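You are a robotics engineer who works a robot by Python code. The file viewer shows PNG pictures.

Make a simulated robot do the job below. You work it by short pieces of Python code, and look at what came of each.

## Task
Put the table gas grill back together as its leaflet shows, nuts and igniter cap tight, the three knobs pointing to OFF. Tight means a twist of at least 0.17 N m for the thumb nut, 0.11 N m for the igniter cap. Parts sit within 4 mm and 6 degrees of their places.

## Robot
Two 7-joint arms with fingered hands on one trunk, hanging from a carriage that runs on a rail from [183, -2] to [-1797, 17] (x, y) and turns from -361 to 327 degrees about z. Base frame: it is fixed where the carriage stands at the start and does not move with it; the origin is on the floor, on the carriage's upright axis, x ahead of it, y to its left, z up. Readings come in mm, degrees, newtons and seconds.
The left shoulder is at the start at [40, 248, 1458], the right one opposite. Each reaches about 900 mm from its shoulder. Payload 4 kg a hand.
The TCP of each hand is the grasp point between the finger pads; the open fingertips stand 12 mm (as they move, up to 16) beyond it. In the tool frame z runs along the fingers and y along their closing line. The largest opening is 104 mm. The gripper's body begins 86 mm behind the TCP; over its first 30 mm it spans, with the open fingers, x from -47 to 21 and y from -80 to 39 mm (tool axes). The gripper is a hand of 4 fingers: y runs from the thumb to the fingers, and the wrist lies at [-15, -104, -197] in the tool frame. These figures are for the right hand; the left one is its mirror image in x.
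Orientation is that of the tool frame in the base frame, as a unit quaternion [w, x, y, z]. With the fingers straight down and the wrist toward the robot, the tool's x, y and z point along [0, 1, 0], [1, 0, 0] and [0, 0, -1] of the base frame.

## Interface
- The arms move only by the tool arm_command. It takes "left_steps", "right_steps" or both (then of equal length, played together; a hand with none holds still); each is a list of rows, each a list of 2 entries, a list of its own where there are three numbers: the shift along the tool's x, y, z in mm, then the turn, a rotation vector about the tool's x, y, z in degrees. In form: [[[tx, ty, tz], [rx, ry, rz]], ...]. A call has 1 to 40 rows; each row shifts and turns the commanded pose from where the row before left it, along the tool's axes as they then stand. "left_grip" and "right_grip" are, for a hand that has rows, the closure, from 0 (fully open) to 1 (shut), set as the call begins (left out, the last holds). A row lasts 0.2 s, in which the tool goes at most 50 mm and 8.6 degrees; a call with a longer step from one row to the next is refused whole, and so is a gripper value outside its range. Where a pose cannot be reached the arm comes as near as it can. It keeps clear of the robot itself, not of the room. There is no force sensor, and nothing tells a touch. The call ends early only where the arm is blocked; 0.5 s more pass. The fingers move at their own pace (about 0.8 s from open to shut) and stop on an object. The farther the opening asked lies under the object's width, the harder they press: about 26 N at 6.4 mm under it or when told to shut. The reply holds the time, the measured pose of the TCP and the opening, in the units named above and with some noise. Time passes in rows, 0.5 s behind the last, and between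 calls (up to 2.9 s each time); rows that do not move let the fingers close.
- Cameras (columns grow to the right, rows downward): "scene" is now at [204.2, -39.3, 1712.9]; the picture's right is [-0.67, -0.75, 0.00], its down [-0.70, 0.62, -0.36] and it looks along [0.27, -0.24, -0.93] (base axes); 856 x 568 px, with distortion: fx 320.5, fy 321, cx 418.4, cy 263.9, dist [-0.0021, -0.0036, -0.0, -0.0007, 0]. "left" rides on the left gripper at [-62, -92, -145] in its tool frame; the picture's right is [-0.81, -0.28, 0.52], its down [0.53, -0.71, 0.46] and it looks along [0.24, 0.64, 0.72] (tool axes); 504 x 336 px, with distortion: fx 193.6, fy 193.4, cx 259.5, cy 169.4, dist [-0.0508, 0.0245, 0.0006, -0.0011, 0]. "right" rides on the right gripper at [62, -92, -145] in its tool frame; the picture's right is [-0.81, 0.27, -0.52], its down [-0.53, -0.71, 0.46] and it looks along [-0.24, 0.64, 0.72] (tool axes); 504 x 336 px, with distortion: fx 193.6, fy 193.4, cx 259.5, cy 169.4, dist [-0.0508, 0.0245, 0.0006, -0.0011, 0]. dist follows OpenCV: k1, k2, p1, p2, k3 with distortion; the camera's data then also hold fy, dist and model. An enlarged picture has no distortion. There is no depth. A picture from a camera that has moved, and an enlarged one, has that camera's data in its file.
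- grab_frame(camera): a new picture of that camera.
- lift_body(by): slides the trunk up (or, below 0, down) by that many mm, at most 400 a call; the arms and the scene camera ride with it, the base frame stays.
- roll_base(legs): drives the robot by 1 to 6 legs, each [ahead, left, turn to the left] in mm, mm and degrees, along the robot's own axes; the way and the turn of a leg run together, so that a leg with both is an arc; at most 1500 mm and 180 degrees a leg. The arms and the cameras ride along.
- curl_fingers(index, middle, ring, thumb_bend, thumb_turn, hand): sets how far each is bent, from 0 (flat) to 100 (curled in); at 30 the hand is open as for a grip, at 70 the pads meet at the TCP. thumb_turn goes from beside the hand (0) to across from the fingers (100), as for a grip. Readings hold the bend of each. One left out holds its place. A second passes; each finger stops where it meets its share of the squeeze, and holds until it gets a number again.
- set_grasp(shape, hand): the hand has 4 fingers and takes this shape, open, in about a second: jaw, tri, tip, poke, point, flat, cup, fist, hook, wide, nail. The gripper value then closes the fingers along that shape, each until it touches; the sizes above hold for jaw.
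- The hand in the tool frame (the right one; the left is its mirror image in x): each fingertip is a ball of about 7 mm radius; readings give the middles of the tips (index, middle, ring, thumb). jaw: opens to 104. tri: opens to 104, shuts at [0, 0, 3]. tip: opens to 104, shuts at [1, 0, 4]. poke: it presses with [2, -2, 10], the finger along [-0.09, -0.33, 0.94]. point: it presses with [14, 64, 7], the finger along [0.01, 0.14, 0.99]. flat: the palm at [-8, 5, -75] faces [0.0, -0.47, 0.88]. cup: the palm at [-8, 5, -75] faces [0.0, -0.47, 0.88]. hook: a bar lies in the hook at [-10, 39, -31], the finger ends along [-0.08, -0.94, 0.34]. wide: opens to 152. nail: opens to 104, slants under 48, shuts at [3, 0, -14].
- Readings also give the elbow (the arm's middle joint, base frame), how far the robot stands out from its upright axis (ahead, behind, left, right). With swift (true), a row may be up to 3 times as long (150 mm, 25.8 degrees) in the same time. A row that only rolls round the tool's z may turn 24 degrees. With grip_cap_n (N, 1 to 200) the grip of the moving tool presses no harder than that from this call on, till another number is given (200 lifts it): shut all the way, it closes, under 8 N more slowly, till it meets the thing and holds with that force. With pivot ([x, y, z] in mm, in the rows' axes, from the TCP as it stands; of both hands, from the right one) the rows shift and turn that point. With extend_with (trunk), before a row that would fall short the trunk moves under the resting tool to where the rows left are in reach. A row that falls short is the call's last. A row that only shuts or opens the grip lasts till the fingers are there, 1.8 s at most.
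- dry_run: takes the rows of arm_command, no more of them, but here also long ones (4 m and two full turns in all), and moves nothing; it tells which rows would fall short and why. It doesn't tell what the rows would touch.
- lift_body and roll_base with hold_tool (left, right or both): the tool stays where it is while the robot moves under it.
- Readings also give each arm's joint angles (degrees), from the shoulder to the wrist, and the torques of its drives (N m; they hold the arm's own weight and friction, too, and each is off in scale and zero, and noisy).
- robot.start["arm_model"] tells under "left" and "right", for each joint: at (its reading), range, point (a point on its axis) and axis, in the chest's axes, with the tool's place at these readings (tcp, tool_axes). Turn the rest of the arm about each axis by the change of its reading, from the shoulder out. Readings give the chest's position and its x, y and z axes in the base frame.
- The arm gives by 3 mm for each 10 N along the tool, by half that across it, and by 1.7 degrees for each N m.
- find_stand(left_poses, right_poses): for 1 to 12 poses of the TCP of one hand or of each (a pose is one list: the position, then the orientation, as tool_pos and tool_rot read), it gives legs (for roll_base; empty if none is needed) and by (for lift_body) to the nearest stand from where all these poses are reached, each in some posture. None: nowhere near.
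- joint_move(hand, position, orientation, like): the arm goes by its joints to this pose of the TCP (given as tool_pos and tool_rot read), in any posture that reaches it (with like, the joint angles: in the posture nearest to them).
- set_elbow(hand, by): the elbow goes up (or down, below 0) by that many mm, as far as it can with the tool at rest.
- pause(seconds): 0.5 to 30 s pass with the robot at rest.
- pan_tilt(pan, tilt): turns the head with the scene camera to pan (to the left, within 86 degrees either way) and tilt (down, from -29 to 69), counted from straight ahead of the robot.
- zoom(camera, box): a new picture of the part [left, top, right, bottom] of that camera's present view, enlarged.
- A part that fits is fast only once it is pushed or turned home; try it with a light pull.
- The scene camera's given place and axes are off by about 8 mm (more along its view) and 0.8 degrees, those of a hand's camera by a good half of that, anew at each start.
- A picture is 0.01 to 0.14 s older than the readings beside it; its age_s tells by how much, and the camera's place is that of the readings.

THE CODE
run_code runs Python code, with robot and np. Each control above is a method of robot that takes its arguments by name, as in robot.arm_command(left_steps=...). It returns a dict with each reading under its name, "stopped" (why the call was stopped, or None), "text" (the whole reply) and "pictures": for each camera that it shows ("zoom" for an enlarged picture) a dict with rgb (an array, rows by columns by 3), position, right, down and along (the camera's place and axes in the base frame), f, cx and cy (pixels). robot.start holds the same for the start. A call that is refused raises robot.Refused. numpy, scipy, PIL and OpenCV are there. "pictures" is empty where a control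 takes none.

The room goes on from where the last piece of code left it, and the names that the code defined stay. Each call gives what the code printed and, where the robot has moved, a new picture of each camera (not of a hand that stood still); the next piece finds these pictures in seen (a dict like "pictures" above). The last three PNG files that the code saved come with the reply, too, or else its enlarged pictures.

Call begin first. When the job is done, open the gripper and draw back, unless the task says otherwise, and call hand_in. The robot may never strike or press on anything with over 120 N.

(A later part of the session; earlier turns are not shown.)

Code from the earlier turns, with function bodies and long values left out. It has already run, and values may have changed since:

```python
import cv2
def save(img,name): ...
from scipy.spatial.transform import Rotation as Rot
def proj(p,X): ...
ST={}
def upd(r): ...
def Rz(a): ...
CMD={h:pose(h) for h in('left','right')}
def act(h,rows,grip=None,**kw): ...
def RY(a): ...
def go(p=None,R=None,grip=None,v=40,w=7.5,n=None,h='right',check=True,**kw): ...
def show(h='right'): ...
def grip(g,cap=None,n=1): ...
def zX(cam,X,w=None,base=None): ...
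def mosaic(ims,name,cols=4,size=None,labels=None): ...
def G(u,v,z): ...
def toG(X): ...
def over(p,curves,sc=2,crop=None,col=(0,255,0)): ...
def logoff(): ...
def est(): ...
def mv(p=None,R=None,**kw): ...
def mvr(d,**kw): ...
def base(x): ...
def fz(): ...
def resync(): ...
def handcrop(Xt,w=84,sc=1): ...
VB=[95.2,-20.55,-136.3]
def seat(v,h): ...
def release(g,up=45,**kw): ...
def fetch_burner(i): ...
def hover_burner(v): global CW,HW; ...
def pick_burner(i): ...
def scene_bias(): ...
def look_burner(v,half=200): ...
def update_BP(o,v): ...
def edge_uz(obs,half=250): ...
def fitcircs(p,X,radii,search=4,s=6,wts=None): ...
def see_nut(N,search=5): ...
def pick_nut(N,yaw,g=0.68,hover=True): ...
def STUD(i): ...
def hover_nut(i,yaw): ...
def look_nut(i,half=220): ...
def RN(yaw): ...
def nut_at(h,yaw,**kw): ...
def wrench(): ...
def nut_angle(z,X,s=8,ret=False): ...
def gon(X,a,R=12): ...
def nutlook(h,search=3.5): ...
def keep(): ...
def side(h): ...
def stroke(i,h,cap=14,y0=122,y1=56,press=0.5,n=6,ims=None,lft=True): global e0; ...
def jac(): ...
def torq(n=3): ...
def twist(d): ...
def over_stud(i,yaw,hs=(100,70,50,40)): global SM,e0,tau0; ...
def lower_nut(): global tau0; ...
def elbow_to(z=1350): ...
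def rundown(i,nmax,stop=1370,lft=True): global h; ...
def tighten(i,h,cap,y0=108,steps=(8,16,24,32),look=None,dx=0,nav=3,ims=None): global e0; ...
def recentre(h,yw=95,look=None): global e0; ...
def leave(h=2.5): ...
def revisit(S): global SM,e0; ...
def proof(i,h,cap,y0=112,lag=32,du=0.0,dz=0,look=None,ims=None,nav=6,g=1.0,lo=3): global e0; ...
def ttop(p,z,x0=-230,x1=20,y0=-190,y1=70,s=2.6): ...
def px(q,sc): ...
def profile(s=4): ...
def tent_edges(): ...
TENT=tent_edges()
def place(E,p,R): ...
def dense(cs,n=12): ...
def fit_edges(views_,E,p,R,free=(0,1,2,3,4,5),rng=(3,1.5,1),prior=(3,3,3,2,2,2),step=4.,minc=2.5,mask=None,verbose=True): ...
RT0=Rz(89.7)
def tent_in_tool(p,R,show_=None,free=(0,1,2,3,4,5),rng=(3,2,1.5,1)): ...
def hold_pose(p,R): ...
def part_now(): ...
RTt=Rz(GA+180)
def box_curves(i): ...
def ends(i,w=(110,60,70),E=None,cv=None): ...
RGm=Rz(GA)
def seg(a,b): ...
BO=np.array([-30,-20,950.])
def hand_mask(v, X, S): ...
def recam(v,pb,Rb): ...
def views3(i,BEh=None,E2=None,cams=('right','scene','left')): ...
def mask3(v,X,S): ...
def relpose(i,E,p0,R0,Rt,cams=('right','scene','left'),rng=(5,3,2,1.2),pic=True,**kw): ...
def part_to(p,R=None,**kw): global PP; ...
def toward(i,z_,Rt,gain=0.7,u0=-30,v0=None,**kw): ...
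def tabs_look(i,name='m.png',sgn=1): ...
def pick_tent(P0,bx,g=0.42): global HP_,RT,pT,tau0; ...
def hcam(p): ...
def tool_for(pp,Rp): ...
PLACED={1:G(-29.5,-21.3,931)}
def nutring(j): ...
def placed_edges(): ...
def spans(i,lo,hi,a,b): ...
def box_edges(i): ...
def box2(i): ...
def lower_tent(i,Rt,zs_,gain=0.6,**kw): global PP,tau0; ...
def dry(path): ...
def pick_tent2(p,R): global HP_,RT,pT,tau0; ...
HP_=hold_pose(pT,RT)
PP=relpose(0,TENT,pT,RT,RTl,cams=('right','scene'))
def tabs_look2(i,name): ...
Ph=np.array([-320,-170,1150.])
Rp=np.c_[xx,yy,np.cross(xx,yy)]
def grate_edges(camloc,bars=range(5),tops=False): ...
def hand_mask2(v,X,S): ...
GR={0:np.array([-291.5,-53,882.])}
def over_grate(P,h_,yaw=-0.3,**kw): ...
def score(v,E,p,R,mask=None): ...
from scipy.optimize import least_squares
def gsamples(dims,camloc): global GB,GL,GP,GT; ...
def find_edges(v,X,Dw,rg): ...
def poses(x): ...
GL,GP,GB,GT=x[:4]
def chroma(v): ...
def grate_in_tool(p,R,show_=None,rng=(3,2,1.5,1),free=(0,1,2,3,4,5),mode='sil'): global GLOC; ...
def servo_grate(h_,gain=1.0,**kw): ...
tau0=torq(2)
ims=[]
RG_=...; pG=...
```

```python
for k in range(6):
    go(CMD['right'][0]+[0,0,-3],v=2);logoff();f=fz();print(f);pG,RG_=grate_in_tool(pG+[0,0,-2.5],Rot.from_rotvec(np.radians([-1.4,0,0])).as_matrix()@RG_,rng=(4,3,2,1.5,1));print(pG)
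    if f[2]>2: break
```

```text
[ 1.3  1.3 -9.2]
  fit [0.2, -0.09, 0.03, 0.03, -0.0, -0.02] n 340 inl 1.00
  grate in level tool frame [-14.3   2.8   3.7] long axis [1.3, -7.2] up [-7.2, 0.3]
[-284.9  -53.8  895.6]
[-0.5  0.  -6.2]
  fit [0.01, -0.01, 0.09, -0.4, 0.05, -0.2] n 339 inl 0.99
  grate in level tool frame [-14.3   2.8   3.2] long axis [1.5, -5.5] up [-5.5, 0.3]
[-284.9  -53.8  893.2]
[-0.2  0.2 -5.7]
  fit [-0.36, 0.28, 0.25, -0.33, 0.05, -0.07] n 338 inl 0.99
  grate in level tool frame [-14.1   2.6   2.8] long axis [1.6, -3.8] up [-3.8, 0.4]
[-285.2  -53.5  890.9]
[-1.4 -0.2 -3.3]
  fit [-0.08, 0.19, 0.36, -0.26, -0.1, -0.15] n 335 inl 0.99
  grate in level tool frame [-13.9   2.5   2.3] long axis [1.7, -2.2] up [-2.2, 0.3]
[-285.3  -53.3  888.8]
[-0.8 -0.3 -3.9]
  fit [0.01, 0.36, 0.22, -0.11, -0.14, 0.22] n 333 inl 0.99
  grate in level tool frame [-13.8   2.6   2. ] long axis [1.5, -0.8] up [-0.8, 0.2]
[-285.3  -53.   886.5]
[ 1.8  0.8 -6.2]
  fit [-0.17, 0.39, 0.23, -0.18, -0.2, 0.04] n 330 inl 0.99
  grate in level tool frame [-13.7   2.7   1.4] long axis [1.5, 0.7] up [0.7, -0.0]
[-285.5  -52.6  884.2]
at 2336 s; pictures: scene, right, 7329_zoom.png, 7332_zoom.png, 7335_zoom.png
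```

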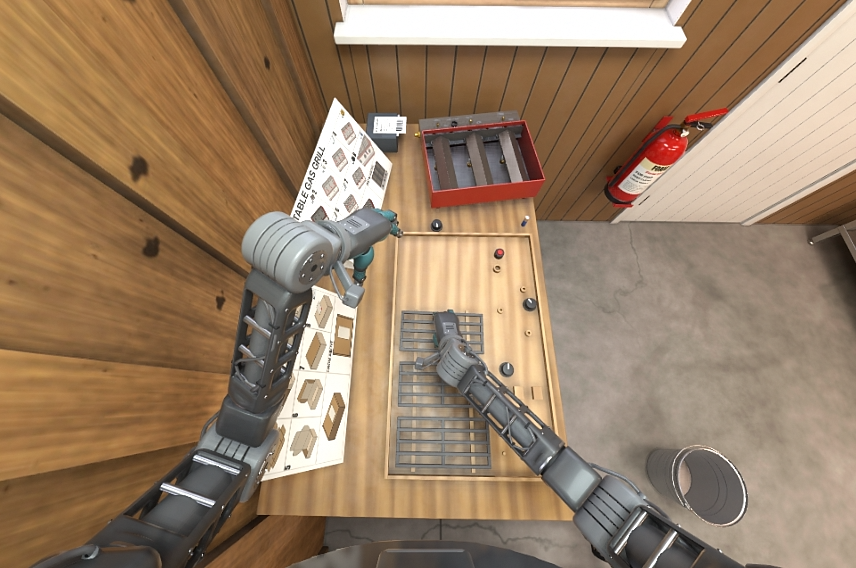

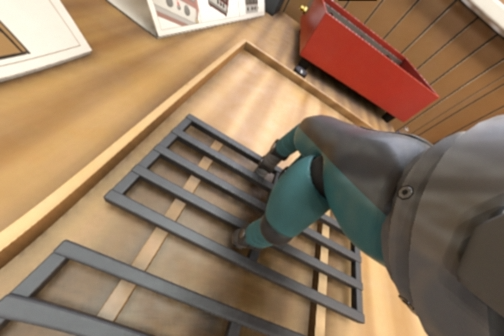

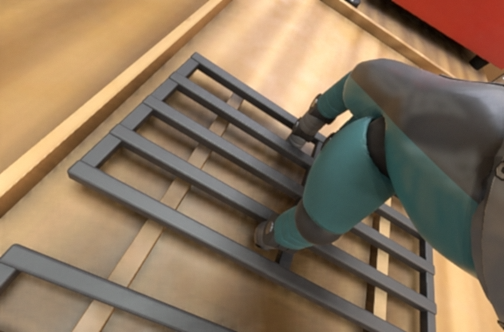

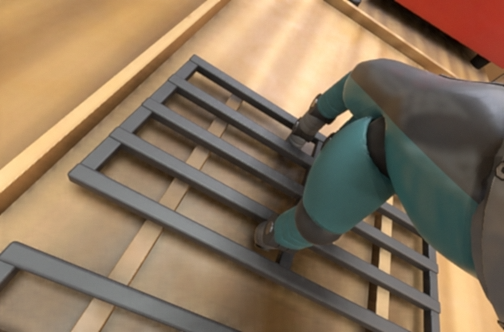

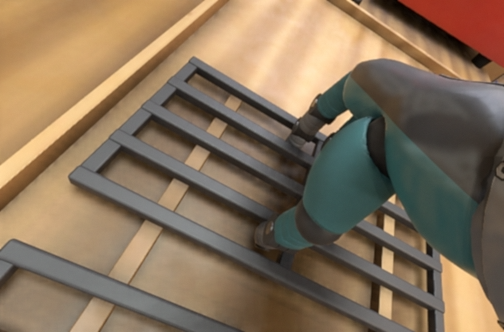

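```python
go(CMD['right'][0]+[0,0,-1.2],v=2);logoff()
upd(robot.curl_fingers(index=44.5,ring=45.5,thumb_bend=46.5,hand='right'));print(ST['right_fingertips'],fz())
for k in range(3):
    go(CMD['right'][0]+[0,0,4],v=2);logoff();print(fz());pG,RG_=grate_in_tool(pG,RG_);print(pG)
resync();mvr([0,0,50],v=15)
upd(robot.set_grasp(shape='tip',hand='right'))
for g_ in(0.36,0.34):
    grip(g_,cap=200,n=4);print(g_,ST['right_opening'],ST['right_fingertips'],ST['right_bend'])
grip(0.4,n=2);grip(0.35,n=3);print(ST['right_opening'],ST['right_fingertips'])
mv([-300,-130,1130],RY(0));mv(Ph,Rp);logoff()
save(cv2.resize(profile(),None,fx=1.5,fy=1.5),'m.png')
```

```text
[[6.5, 37.3, 6.1], [-9.7, -7.2, -56.6], [-27.7, 34.8, 0.6], [-2.2, -43.9, 2.9]] [3.3 0.4 3. ]
[ 3.3  1.2 -3.1]
  fit [-3.56, -4.72, 4.24, 2.92, -1.19, 2.96] n 273 inl 0.74
  grate in level tool frame [-18.5  -0.9   0.5] long axis [-1.5, -2.2] up [-2.2, -1.1]
[-289.   -57.3  888.5]
[3.6 0.  0.6]
  fit [-0.25, 0.78, -1.45, -0.58, -0.78, -1.91] n 214 inl 0.50
  grate in level tool frame [-17.7  -1.4   6.3] long axis [0.4, -1.6] up [-1.6, -1.9]
[-289.3  -56.5  887. ]
[-3.1  0.6  2.7]
  fit [3.38, 3.16, -6.74, -0.32, 0.19, 2.42] n 333 inl 0.85
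  grate in level tool frame [-14.5   2.2  17. ] long axis [-2.0, -1.2] up [-1.3, -1.7]
[-285.9  -53.4  880.3]
0.36 66.6 [[-0.5, 40.2, 4.0], [-8.9, -3.0, -47.5], [-25.3, -8.5, -54.5], [0.0, -41.0, 2.8]] [44.0, 93.0, 95.0, 43.0, 100.0]
0.34 68.0 [[0.0, 41.4, 4.4], [-8.9, -3.0, -47.5], [-25.3, -8.5, -54.5], [0.1, -41.8, 3.0]] [44.0, 93.0, 95.0, 43.0, 100.0]
67.6 [[-0.5, 40.6, 4.0], [-8.9, -3.0, -47.5], [-25.6, -7.0, -55.3], [0.2, -42.6, 2.9]]
at 2352 s; pictures: scene, right, m.png
```

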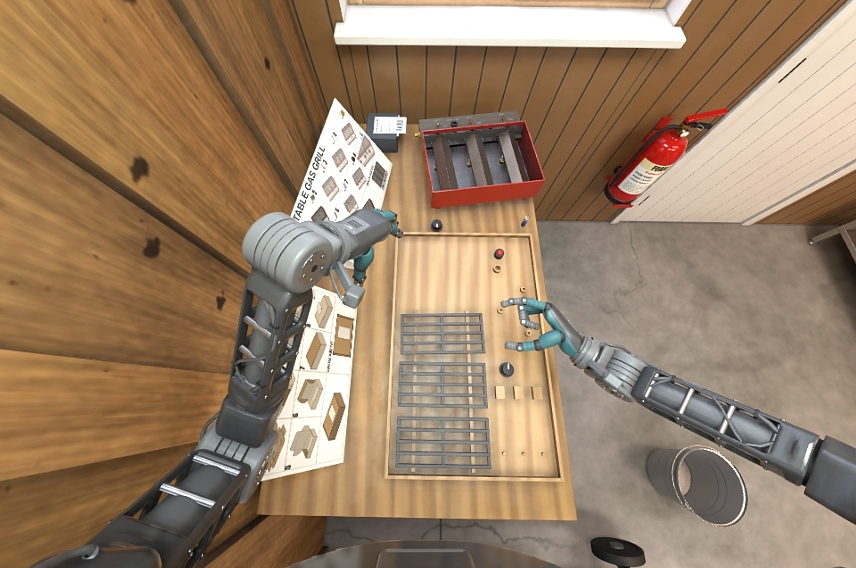

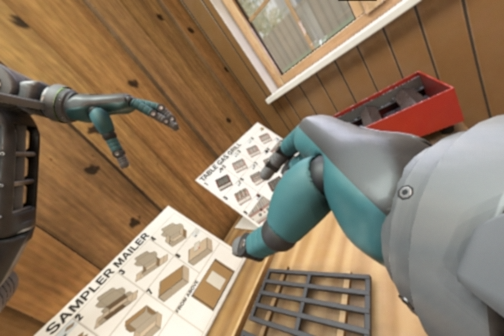

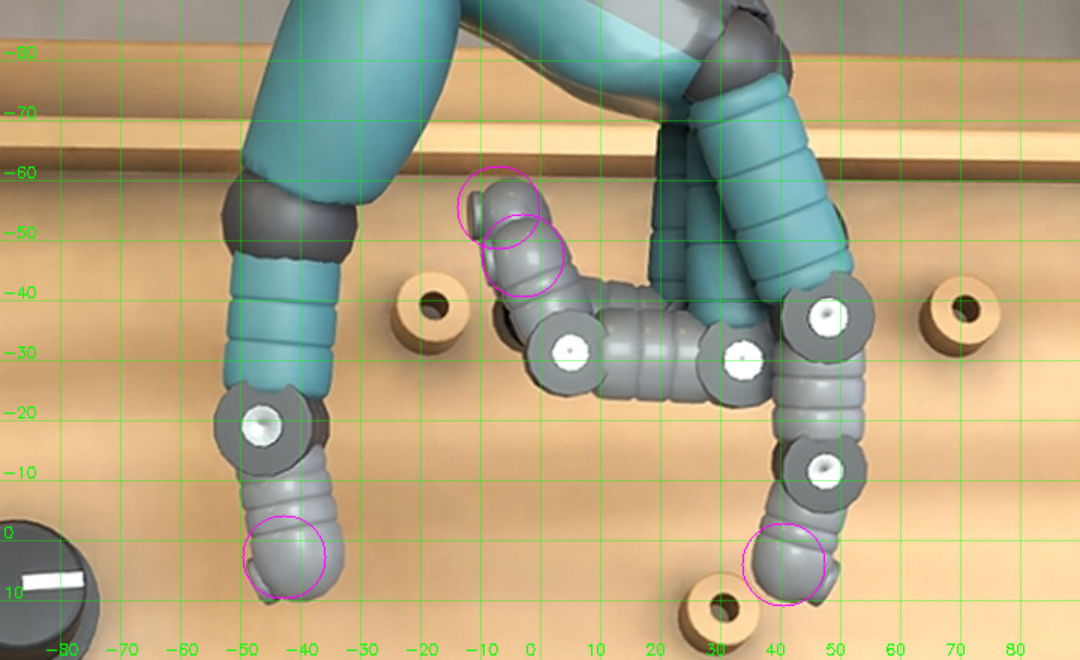

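```python
GTILT=Rz(17.5);GOFF=np.array([-0.5,0.2,-2.5]);GOPN=0.35
def find_grate(P0,yaw=89.7,cam='scene'):
    v=zX(cam,P0,143);R=Rz(yaw);E=grate_edges(R.T@(v['position']-P0))
    p,R=fit_edges([chroma(v)],E,P0,R,free=(0,1,5),rng=(6,4,3,2,1),prior=(9,9,9,3,3,3));print('scene',p,np.degrees(np.arctan2(R[1,0],R[0,0])));return p,R
def enter_grate(P0,R0):
    global pG,RG_,tau0
    yw=np.degrees(np.arctan2(R0[1,0],R0[0,0]))-90
    for h_ in(150,80,50,35): over_grate(P0,h_,yw,v=25)
    best=[]
    v=hcam(robot.zoom(camera='right',box=[60,76,400,303])['pictures']['zoom']);E=grate_edges(R0.T@(v['position']-P0));vc=chroma(v)
    for ini in([0,0,0],[3,0,3],[-2,0,0],[2,-2,1],[2,2,1]):
        p,R=fit_edges([vc],E,P0+ini,R0,prior=(9,9,9,3,3,3),rng=(3,2,1.5,1),mask=hand_mask2,verbose=False);best.append((score(vc,E,p,R,hand_mask2),p,R))
    _,pG,RG_=max(best,key=lambda b:b[0]);ims=[];pG,RG_=grate_in_tool(pG,RG_,ims)
    servo_grate(21,v=6);pG,RG_=grate_in_tool(pG,RG_)
    servo_grate(16,0.7,v=3);pG,RG_=grate_in_tool(pG,RG_);tau0=torq(2)
    for h_ in(13,10,7,4,2,0):
        e=servo_grate(h_,0.5,v=2);f=fz();print(h_,f);pG,RG_=grate_in_tool(pG,RG_,rng=(2,1.5,1))
        if f[2]>7: break
    print(ST['right_fingertips']);ims.append(handcrop([0,0,3],130,1.6));mosaic(ims,'m.png',2)
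mv([-300,-230,1130],RY(0));elbow_to(1340);resync()
p0_,R0_=find_grate(GR[0]+[1,0,0],89.7);enter_grate(p0_,R0_)
```

```text
fit [-0.89, -0.77, 0.0, 0.0, 0.0, 1.55] n 552 inl 0.97
scene [-291.4  -53.8  882. ] 91.24534266125464
  fit [-0.0, 0.01, 0.01, -0.01, 0.0, -0.0] n 359 inl 0.99
  grate in level tool frame [-0.5  0.7 29.7] long axis [0.2, 0.6] up [0.6, 0.5]
  fit [0.75, 0.39, -0.47, -0.09, -0.04, -0.18] n 350 inl 0.99
  grate in level tool frame [ 0.   0.9 19.1] long axis [0.2, 0.6] up [0.6, 0.5]
  fit [0.22, -0.23, 0.2, 0.07, -0.0, 0.38] n 347 inl 1.00
  grate in level tool frame [-0.3  0.5 13.2] long axis [-0.3, 0.5] up [0.6, 0.6]
13 [-0.9 -0.1  0.5]
  fit [0.01, -1.45, -0.37, -0.07, -0.08, -0.27] n 345 inl 1.00
  grate in level tool frame [-1.7  0.2 11. ] long axis [0.1, 0.6] up [0.6, 0.6]
10 [-1.8 -0.4  2. ]
  fit [-0.34, 0.85, 0.26, -0.0, -0.09, -0.04] n 345 inl 0.99
  grate in level tool frame [-0.5 -0.4  7.3] long axis [0.2, 0.6] up [0.6, 0.5]
7 [-1.4 -0.2  1.3]
  fit [0.08, 0.23, 0.66, -0.01, -0.0, 0.01] n 342 inl 1.00
  grate in level tool frame [-0.3  0.2  3.7] long axis [0.1, 0.6] up [0.6, 0.5]
4 [-0.5  0.4 -0. ]
  fit [0.1, 0.3, -0.28, -0.04, 0.04, 0.32] n 339 inl 0.99
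  grate in level tool frame [-0.5  0.3  1.6] long axis [-0.3, 0.7] up [0.7, 0.5]
2 [-1.7 -0.4  2.9]
  fit [-0.37, 0.27, -0.86, 0.01, -0.03, 0.22] n 338 inl 0.99
  grate in level tool frame [-0.4 -0.   0.3] long axis [-0.4, 0.6] up [0.6, 0.5]
0 [-3.3  0.1  2.7]
  fit [0.54, 0.34, 0.38, 0.01, 0.11, -0.32] n 338 inl 1.00
  grate in level tool frame [-0.   0.4 -2.9] long axis [0.1, 0.6] up [0.6, 0.6]
[[-0.7, 38.8, 4.2], [-8.9, -3.0, -47.5], [-25.6, -7.0, -55.3], [1.0, -41.7, 2.8]]
at 2367 s; pictures: scene, right, m.png
```

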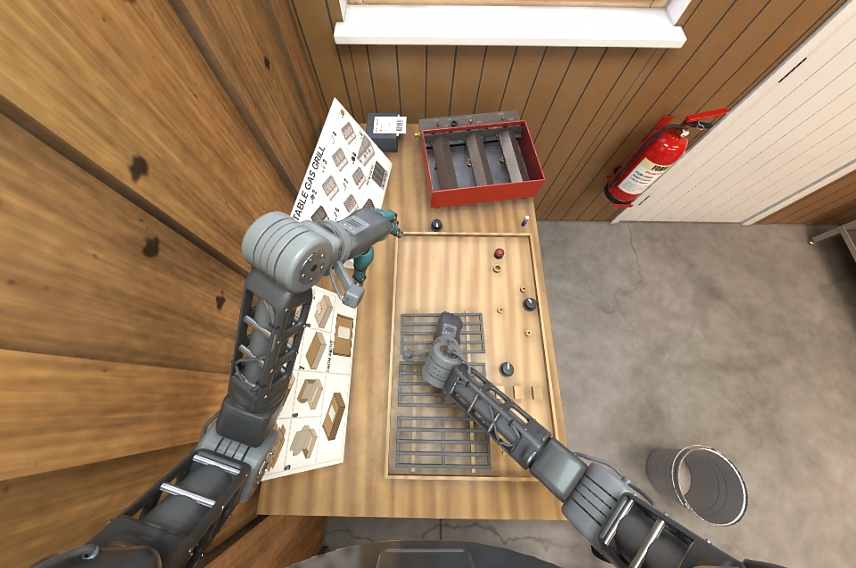

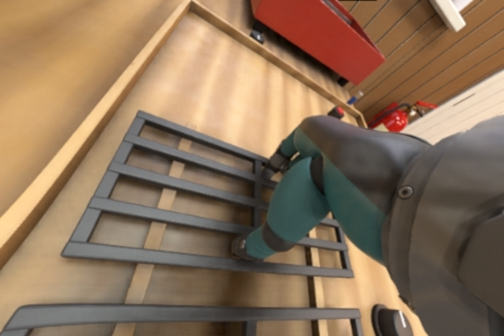

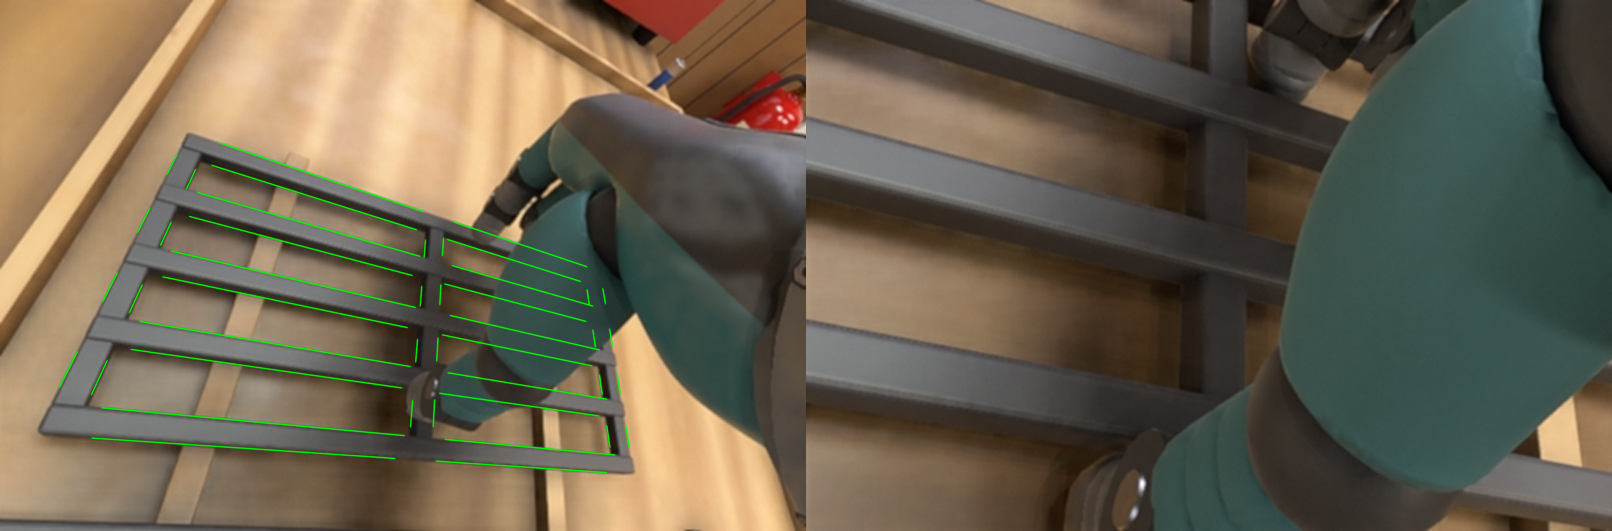

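```python
def lift_grate():
    global pG,RG_
    grip(1.0,cap=200,n=4);print(ST['right_opening'],ST['right_fingertips'],fz());ims=[];pG,RG_=grate_in_tool(pG,RG_,ims)
    for k in range(5):
        go(CMD['right'][0]+[0,0,3.5],v=2);logoff();print(fz());pG,RG_=grate_in_tool(pG+[0,0,3],RG_,rng=(4,3,2,1.5,1))
    for k in range(2):
        upd(robot.pause(seconds=3));logoff();pG,RG_=grate_in_tool(pG,RG_,ims if k==1 else None)
    print(pG,ST['right_opening'],ST['right_fingertips']);mosaic(ims,'m.png',2)
lift_grate()
```

```text
52.3 [[0.7, 34.5, 4.3], [-9.5, -3.2, -58.1], [-25.1, -2.9, -65.9], [0.0, -38.5, 3.6]] [-2.1  0.4 -3.7]
  fit [0.36, 0.07, 0.84, -0.09, -0.65, 0.02] n 336 inl 0.99
  grate in level tool frame [ 0.   0.7 -3.7] long axis [0.1, 0.7] up [0.7, -0.1]
[ 0.3  0.4 -7.9]
  fit [-0.09, 0.3, 0.2, -0.96, -0.79, -0.66] n 339 inl 0.99
  grate in level tool frame [ 0.5  0.8 -3.5] long axis [0.7, 1.7] up [1.7, -0.8]
[ 0.3  0.1 -8.7]
  fit [0.09, 0.96, 0.97, -0.64, -0.41, -1.49] n 341 inl 0.99
  grate in level tool frame [ 1.1  0.8 -3.6] long axis [2.1, 2.3] up [2.4, -1.2]
[ 0.7  0.7 -9. ]
  fit [-0.02, -0.15, 0.28, 0.7, -0.14, 0.06] n 343 inl 1.00
  grate in level tool frame [ 0.9  0.8 -3.7] long axis [2.1, 1.7] up [1.7, -1.3]
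[-0.3  0.2 -7. ]
  fit [0.02, -0.1, 0.37, -0.24, 0.08, 0.04] n 341 inl 0.97
  grate in level tool frame [ 0.9  0.8 -3.8] long axis [2.1, 1.9] up [2.0, -1.3]
[ 0.2  0.2 -8.4]
  fit [-0.09, -0.13, 0.29, 0.03, -0.01, 0.03] n 341 inl 0.98
  grate in level tool frame [ 0.9  0.8 -3.8] long axis [2.1, 1.9] up [1.9, -1.3]
  fit [0.0, -0.31, 0.13, -0.29, -0.06, 0.35] n 339 inl 0.98
  grate in level tool frame [ 0.6  0.7 -3.9] long axis [1.8, 2.2] up [2.2, -1.3]
  fit [0.01, -0.4, -0.41, -0.02, -0.01, -0.01] n 339 inl 0.98
  grate in level tool frame [ 0.6  0.7 -4. ] long axis [1.8, 2.2] up [2.2, -1.3]
[-289.2  -53.2  901.8] 51.4 [[1.7, 33.0, 3.5], [-9.3, -2.9, -60.6], [-25.1, -2.9, -65.9], [2.0, -38.5, 3.2]]
at 2380 s; pictures: scene, right, m.png
```

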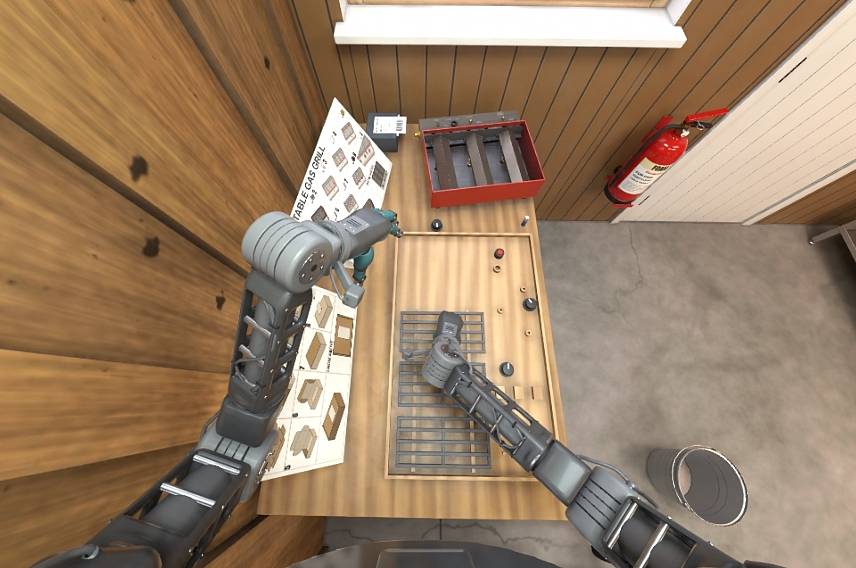

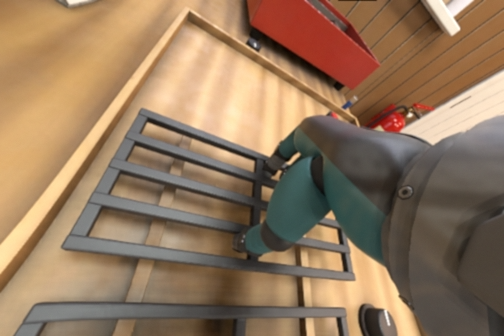

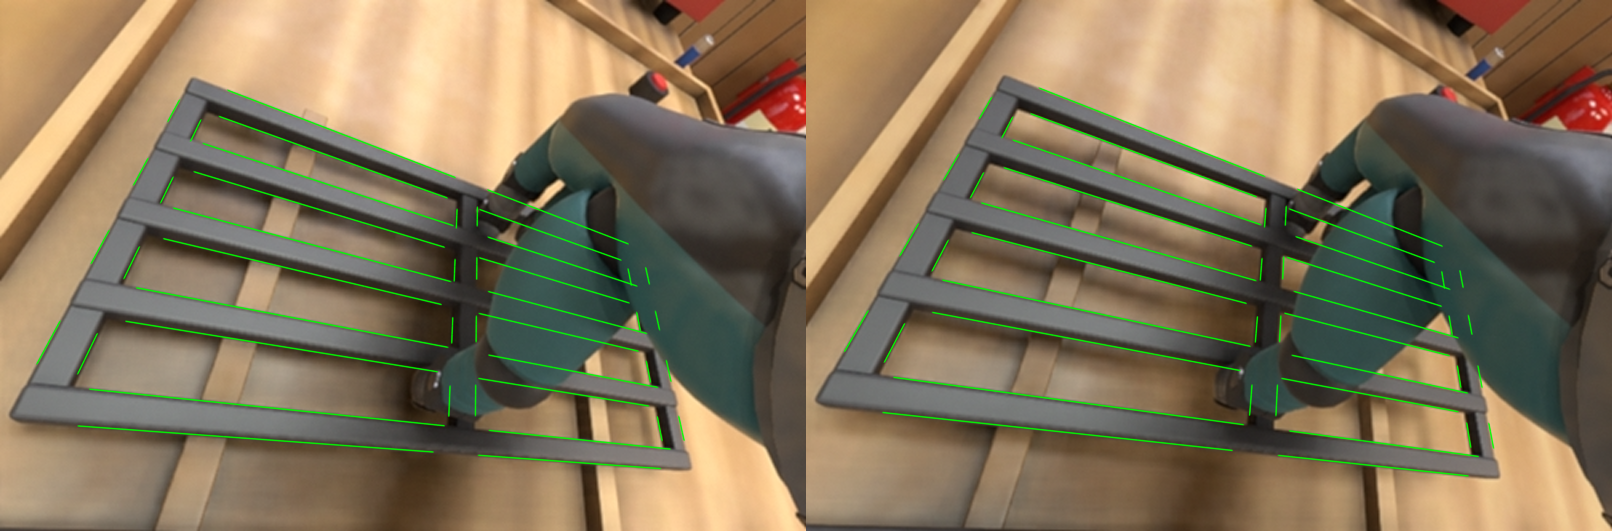

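```python
def top_edges():
    E=[]
    for k in range(5):
        for s in(-1,1):
            for a,b in((-GL+10,-7),(7,GL-10)): E.append(seg([a,(k-2)*GP+s*(GB-.5),-.2],[b,(k-2)*GP+s*(GB-.5),-.2]))
    for s in(-1,1):
        E.append(seg([s*(GL-.5),-54,-.4],[s*(GL-.5),54,-.4]))
        for k in range(4):
            for x0 in(s*(GL-7.0),s*3.3): E.append(seg([x0,(k-2)*GP+7,-.6],[x0,(k-1)*GP-7,-.6]))
    return E
GTOP=top_edges()
def carry_grate(i,bx=-215):
    global HP_,pG,RG_
    HP_=hold_pose(pG,RG_);x0=pG[0]
    mv(*tool_for(pG+[0,0,50],RG_),v=10);mv(*tool_for(np.r_[pG[:2],1040],RT0),v=15,w=2)
    xr=ST['chest position'][0]+400
    mv(*tool_for(np.array([xr,-200,1040.]),RT0),v=15);mv(*tool_for(np.array([xr,-200,1040.]),RTt),w=3.5)
    elbow_to(1380);resync();pG,RG_=grate_in_tool(*part_now(),mode='top');HP_=hold_pose(pG,RG_)
    base(bx)
    mv(*tool_for(G(-29.5,VB[i],1030),RTt),v=15)
    for z_ in(1010,1000): mv(*tool_for(G(-29.5,VB[i],z_),RTt),v=8)
    pG,RG_=grate_in_tool(*part_now(),mode='top');HP_=hold_pose(pG,RG_)
carry_grate(2)
PLACED.clear();PLACED.update({0:G(-30,95.2,931),1:G(-29.8,-21.5,931),2:G(-29.3,-136.6,931)});GPL={}
def boxg(i,hand=False):
    E=[seg([-150,157,979],[90,157,979]),seg([-150,-197.3,979],[90,-197.3,979])]
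    for a,b in ((-190,VB[i]-80),(VB[i]+75,150)):
        if b-a>10:
            E+=[seg([94.3,a,979],[94.3,b,979])]
            if hand: E+=[seg([-152.4,a,979],[-152.4,b,979])]
    for j in range(3):
        if j==i: continue
        if j in GPL: E+=[(toG(GPL[j])+a,toG(GPL[j])+b) for a,b in GTOP]
        else:
            E+=[(toG(PLACED[j])+a,toG(PLACED[j])+b) for a,b in TENT]+[seg([82.5,VB[j]-50,969],[82.5,VB[j]+50,969])]
    return [(a-BO,b-BO) for a,b in E]
def gpose(i,**kw): return relpose(i,GTOP,*PP,RTt,BEh=boxg(i,True),E2=boxg(i),**kw)
PP=(pG,RG_);PP=gpose(2,rng=(3,2,1.5,1))
```

```text
fit [-0.71, -1.14, 2.45, 1.15, -3.32, -0.12] n 324 inl 0.72
  grate in level tool frame [ 1.6 -0.3 -6.3] long axis [2.0, 5.6] up [5.7, -1.9]
base [-206.7    2.8 1559.2] hd 0.72 [525.0, 94.0, 348.0, 578.0]
  fit [2.55, -0.84, 7.91, -8.54, -0.24, 1.28] n 246 inl 0.71
  grate in level tool frame [  0.1  -1.9 -14.4] long axis [0.7, 4.6] up [4.5, 6.5]
  fit [-0.11, 0.09, -0.92, 1.12, 0.45, 0.05] n 964 inl 0.54
  part at [ -26.8 -138.1 1007.5] rot [-7.4  1.2  1.3] cam shifts [[-0.6, 1.3, -1.8], [0.4, -0.7, 0.0], [1.3, 1.0, 0.0]]
at 2399 s; pictures: scene, right, left, m.png
```

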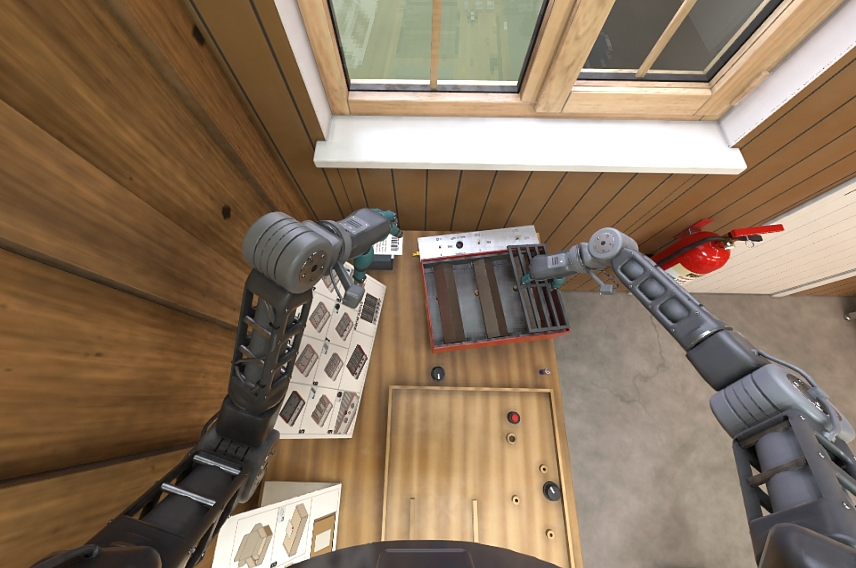

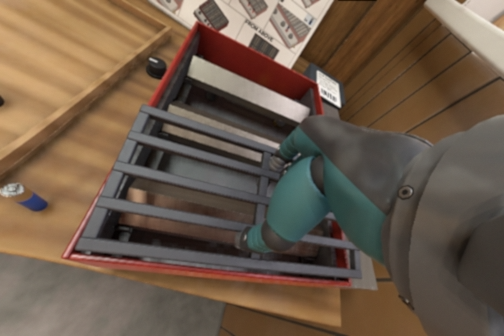

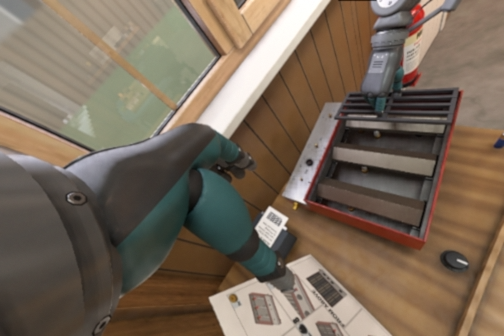

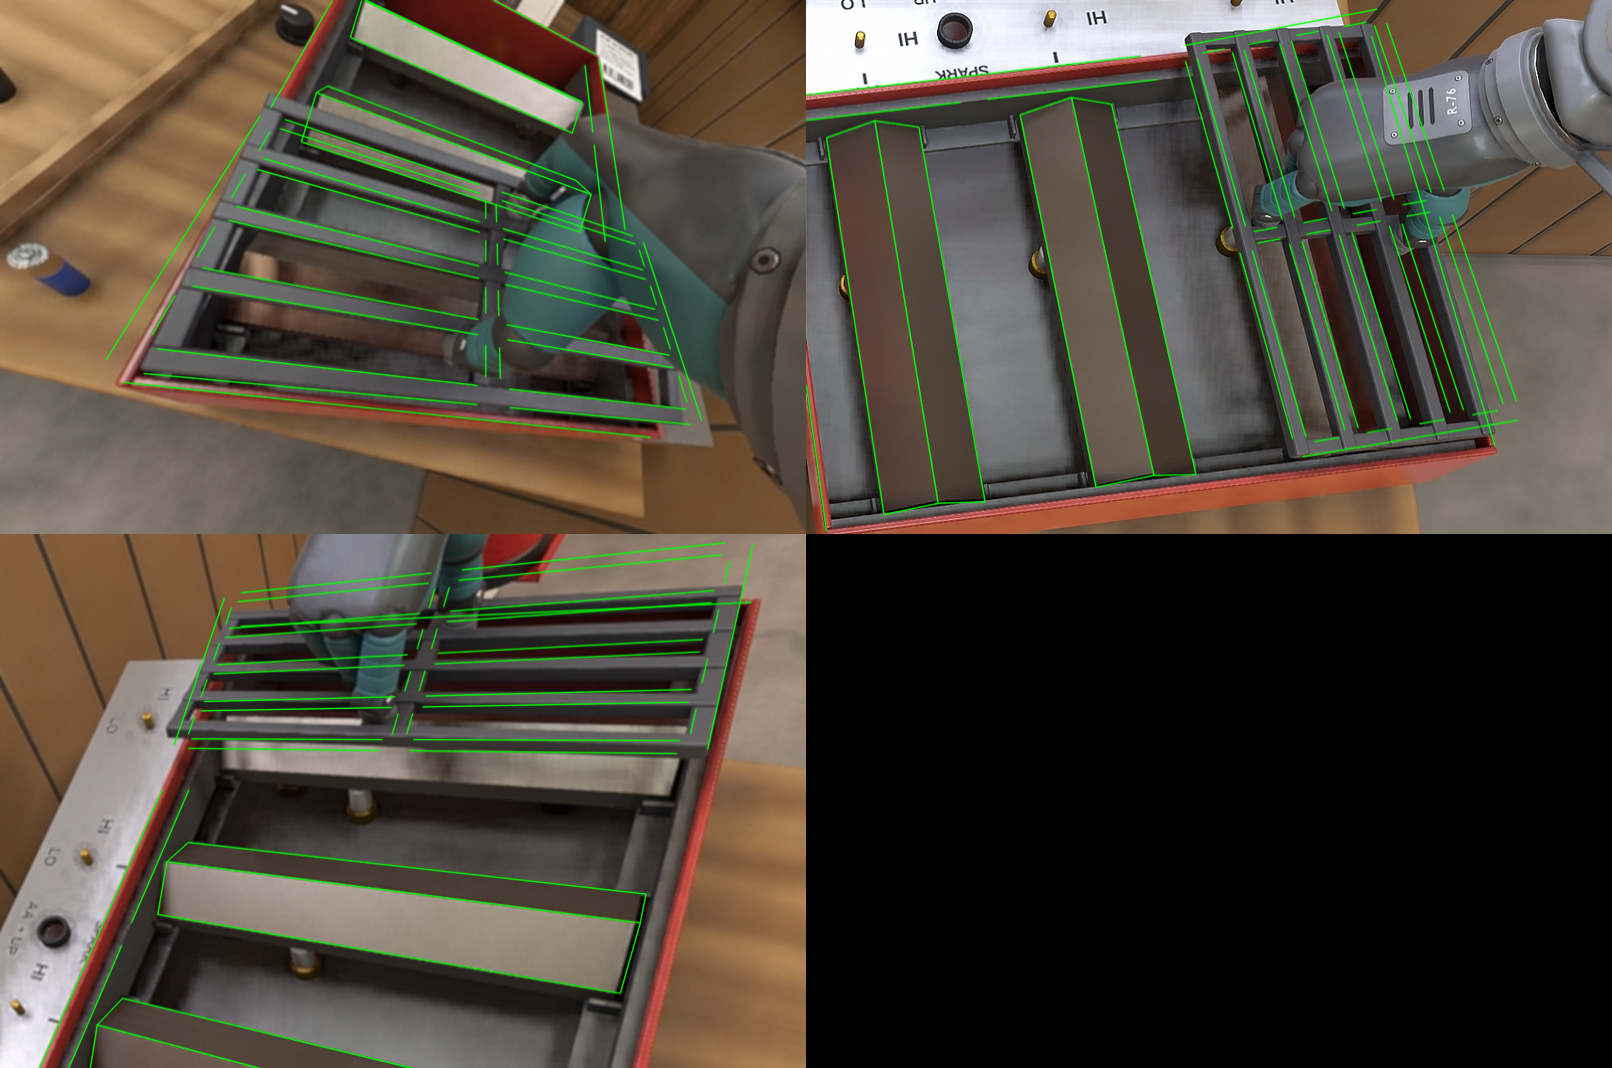

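```python
vs=views3(2,BEh=boxg(2,True),E2=boxg(2))
def fit_clicks(obs,p,R):
    def res(x):
        Rr=Rot.from_rotvec(x[3:]).as_matrix()@R;return np.concatenate([(proj(v,p+x[:3]+Rr@np.array(m,float))-q)*np.linalg.norm(p-v['position'])/v['f'] for v,m,q in obs])
    r=least_squares(res,np.zeros(6),loss='soft_l1');print('rms',np.sqrt(np.mean(r.fun**2)).round(2));return p+r.x[:3],Rot.from_rotvec(r.x[3:]).as_matrix()@R
W_=2*GP+GB
# RTt: grate x points to the back, grate y to the right
FL_,FR_,BL_,BR_=[-GL,-W_,0],[-GL,W_,0],[GL,-W_,0],[GL,W_,0]
obs=[(vs[1],FL_,px((380,35),.942)),(vs[1],BL_,px((484,451),.942)),(vs[1],BR_,px((686,430),.942)),(vs[2],FL_,px((167,197),1.6)),(vs[2],BL_,px((706,213),1.6)),(vs[2],BR_,px((741,53),1.6)),(vs[0],BL_,px((268,97),1.6)),(vs[0],BR_,px((135,365),1.6))]
p,R=fit_clicks(obs,G(-30,VB[2],1000),RTt);print(toG(p),np.degrees(Rot.from_matrix(RGm.T@R@RTt.T@RGm).as_rotvec()))
pe,Re=est();L=Re@GTILT.T;print(L.T@(p-pe),np.degrees((L.T@R)[:,0]),np.degrees((L.T@R)[:,2]));show();print(ST['right_fingertips'])
ims=[cv2.resize(over(v,dense(place(GTOP,p,R),4),1.6 if v['cam_']!='scene' else 0.942),(806,534)) for v in vs]+[handcrop([0,10,0],130,1.6)];mosaic(ims,'m.png',2)
```

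```text
rms 1.26
[ -26.1 -136.9 1000.8] [9.3 0.1 0.2]
[-1.3 -0.3 -6.9] [57.   1.7  5.5] [  5.7 -11.1 -55.9]
t 2399.4 pos [ 281.8 -299.3  993.3] yaw 82.3 err [ 0.6 -0.5 -0.2] [-0.14, -0.02, -0.09] open 43.7 q [33.0, 43.5, -54.8, 63.3, 96.2, -61.4, -83.2] elb [-9.5, -449.6, 1356.4]
[[1.6, 27.5, 3.1], [-9.3, -2.9, -60.6], [-25.1, -2.9, -65.9], [0.0, -34.9, 2.9]]
at 2399 s; pictures: m.png
```

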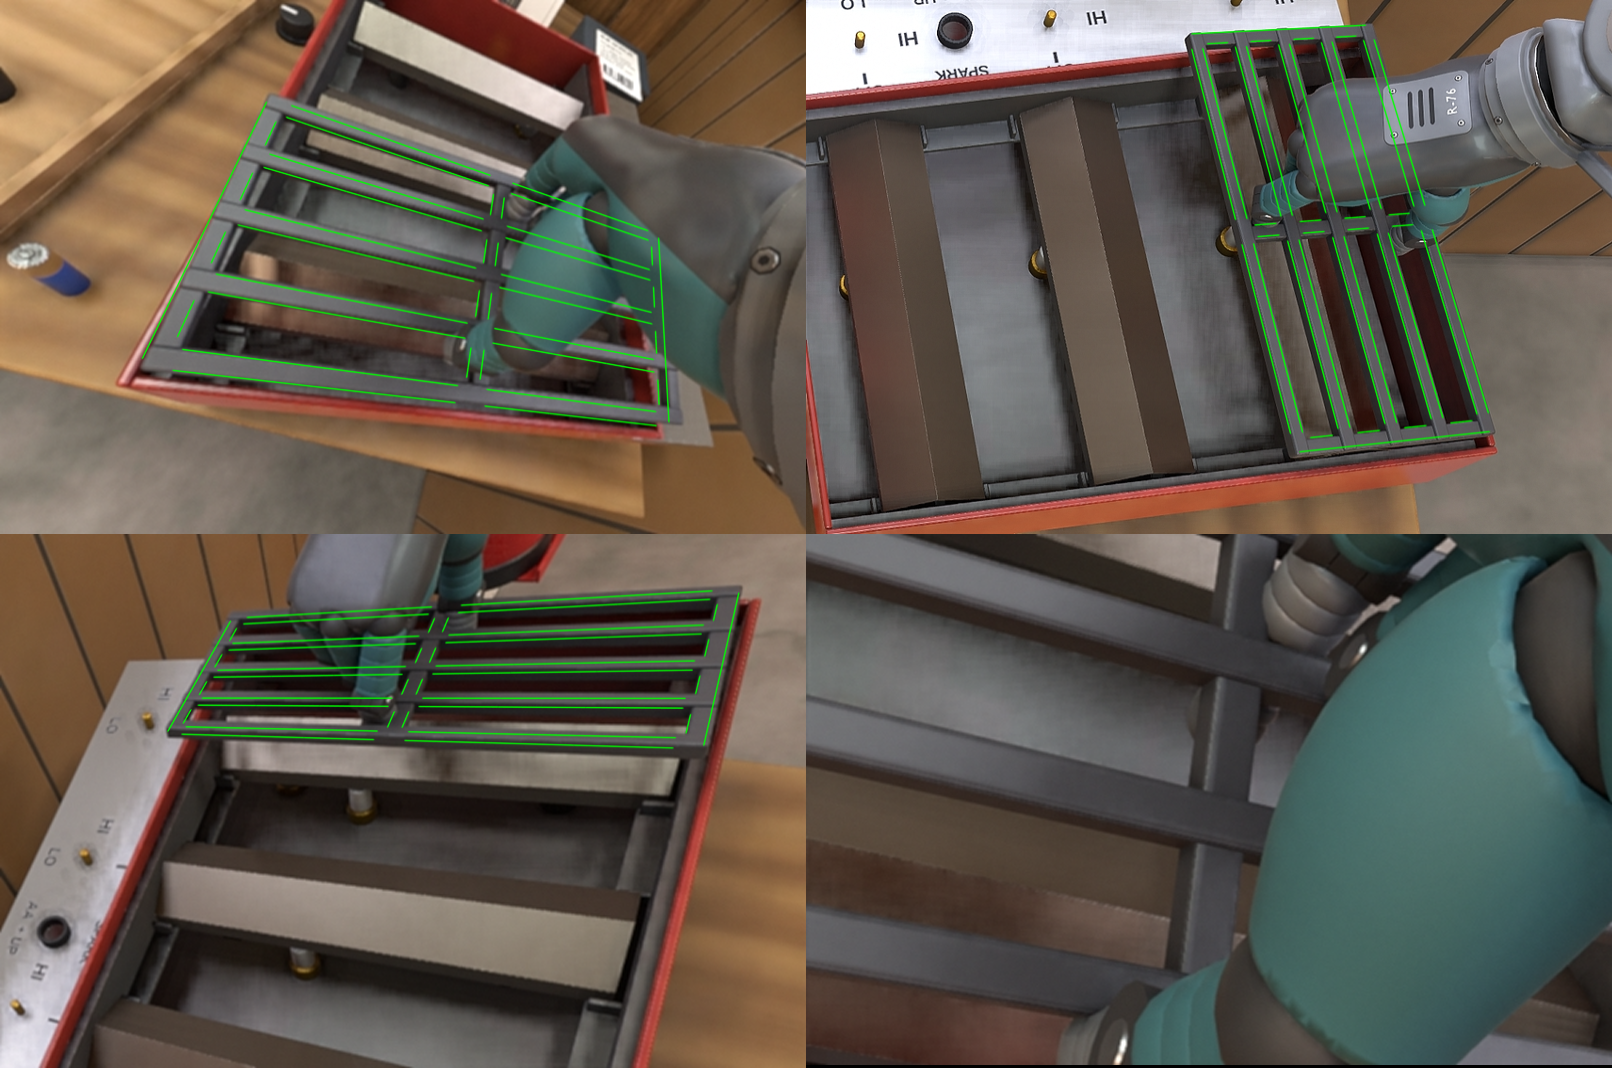

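```python
PP=fit_edges(vs,GTOP,p,R,prior=(9,9,9,2,2,2),rng=(2,1.5,1),mask=mask3);print(toG(PP[0]),np.degrees(Rot.from_matrix(RGm.T@PP[1]@RTt.T@RGm).as_rotvec()))
part_to(G(-29.5,VB[2],1001),RTt,v=3,w=2);upd(robot.pause(seconds=1));logoff()
PP=gpose(2,rng=(3,2,1.5,1));print(ST['right_opening'],ST['right_fingertips'])
```

```text
fit [-1.25, 0.55, 3.81, 0.42, -0.74, 0.23] n 1380 inl 0.70
[ -27.3 -136.2 1004.6] [ 9.6 -0.6  0.5]
  fit [-0.06, -0.15, -0.18, 0.01, -0.19, 0.02] n 1351 inl 0.66
  part at [ -29.6 -136.4 1000.8] rot [-0.  -0.2  0. ] cam shifts [[-0.2, 0.1, -0.5], [0.3, -0.8, 0.0], [1.3, 1.0, 0.0]]
43.7 [[1.6, 27.5, 3.1], [-9.3, -2.9, -60.6], [-25.1, -2.9, -65.9], [0.0, -34.9, 2.9]]
at 2402 s; pictures: scene, right, m.png
```

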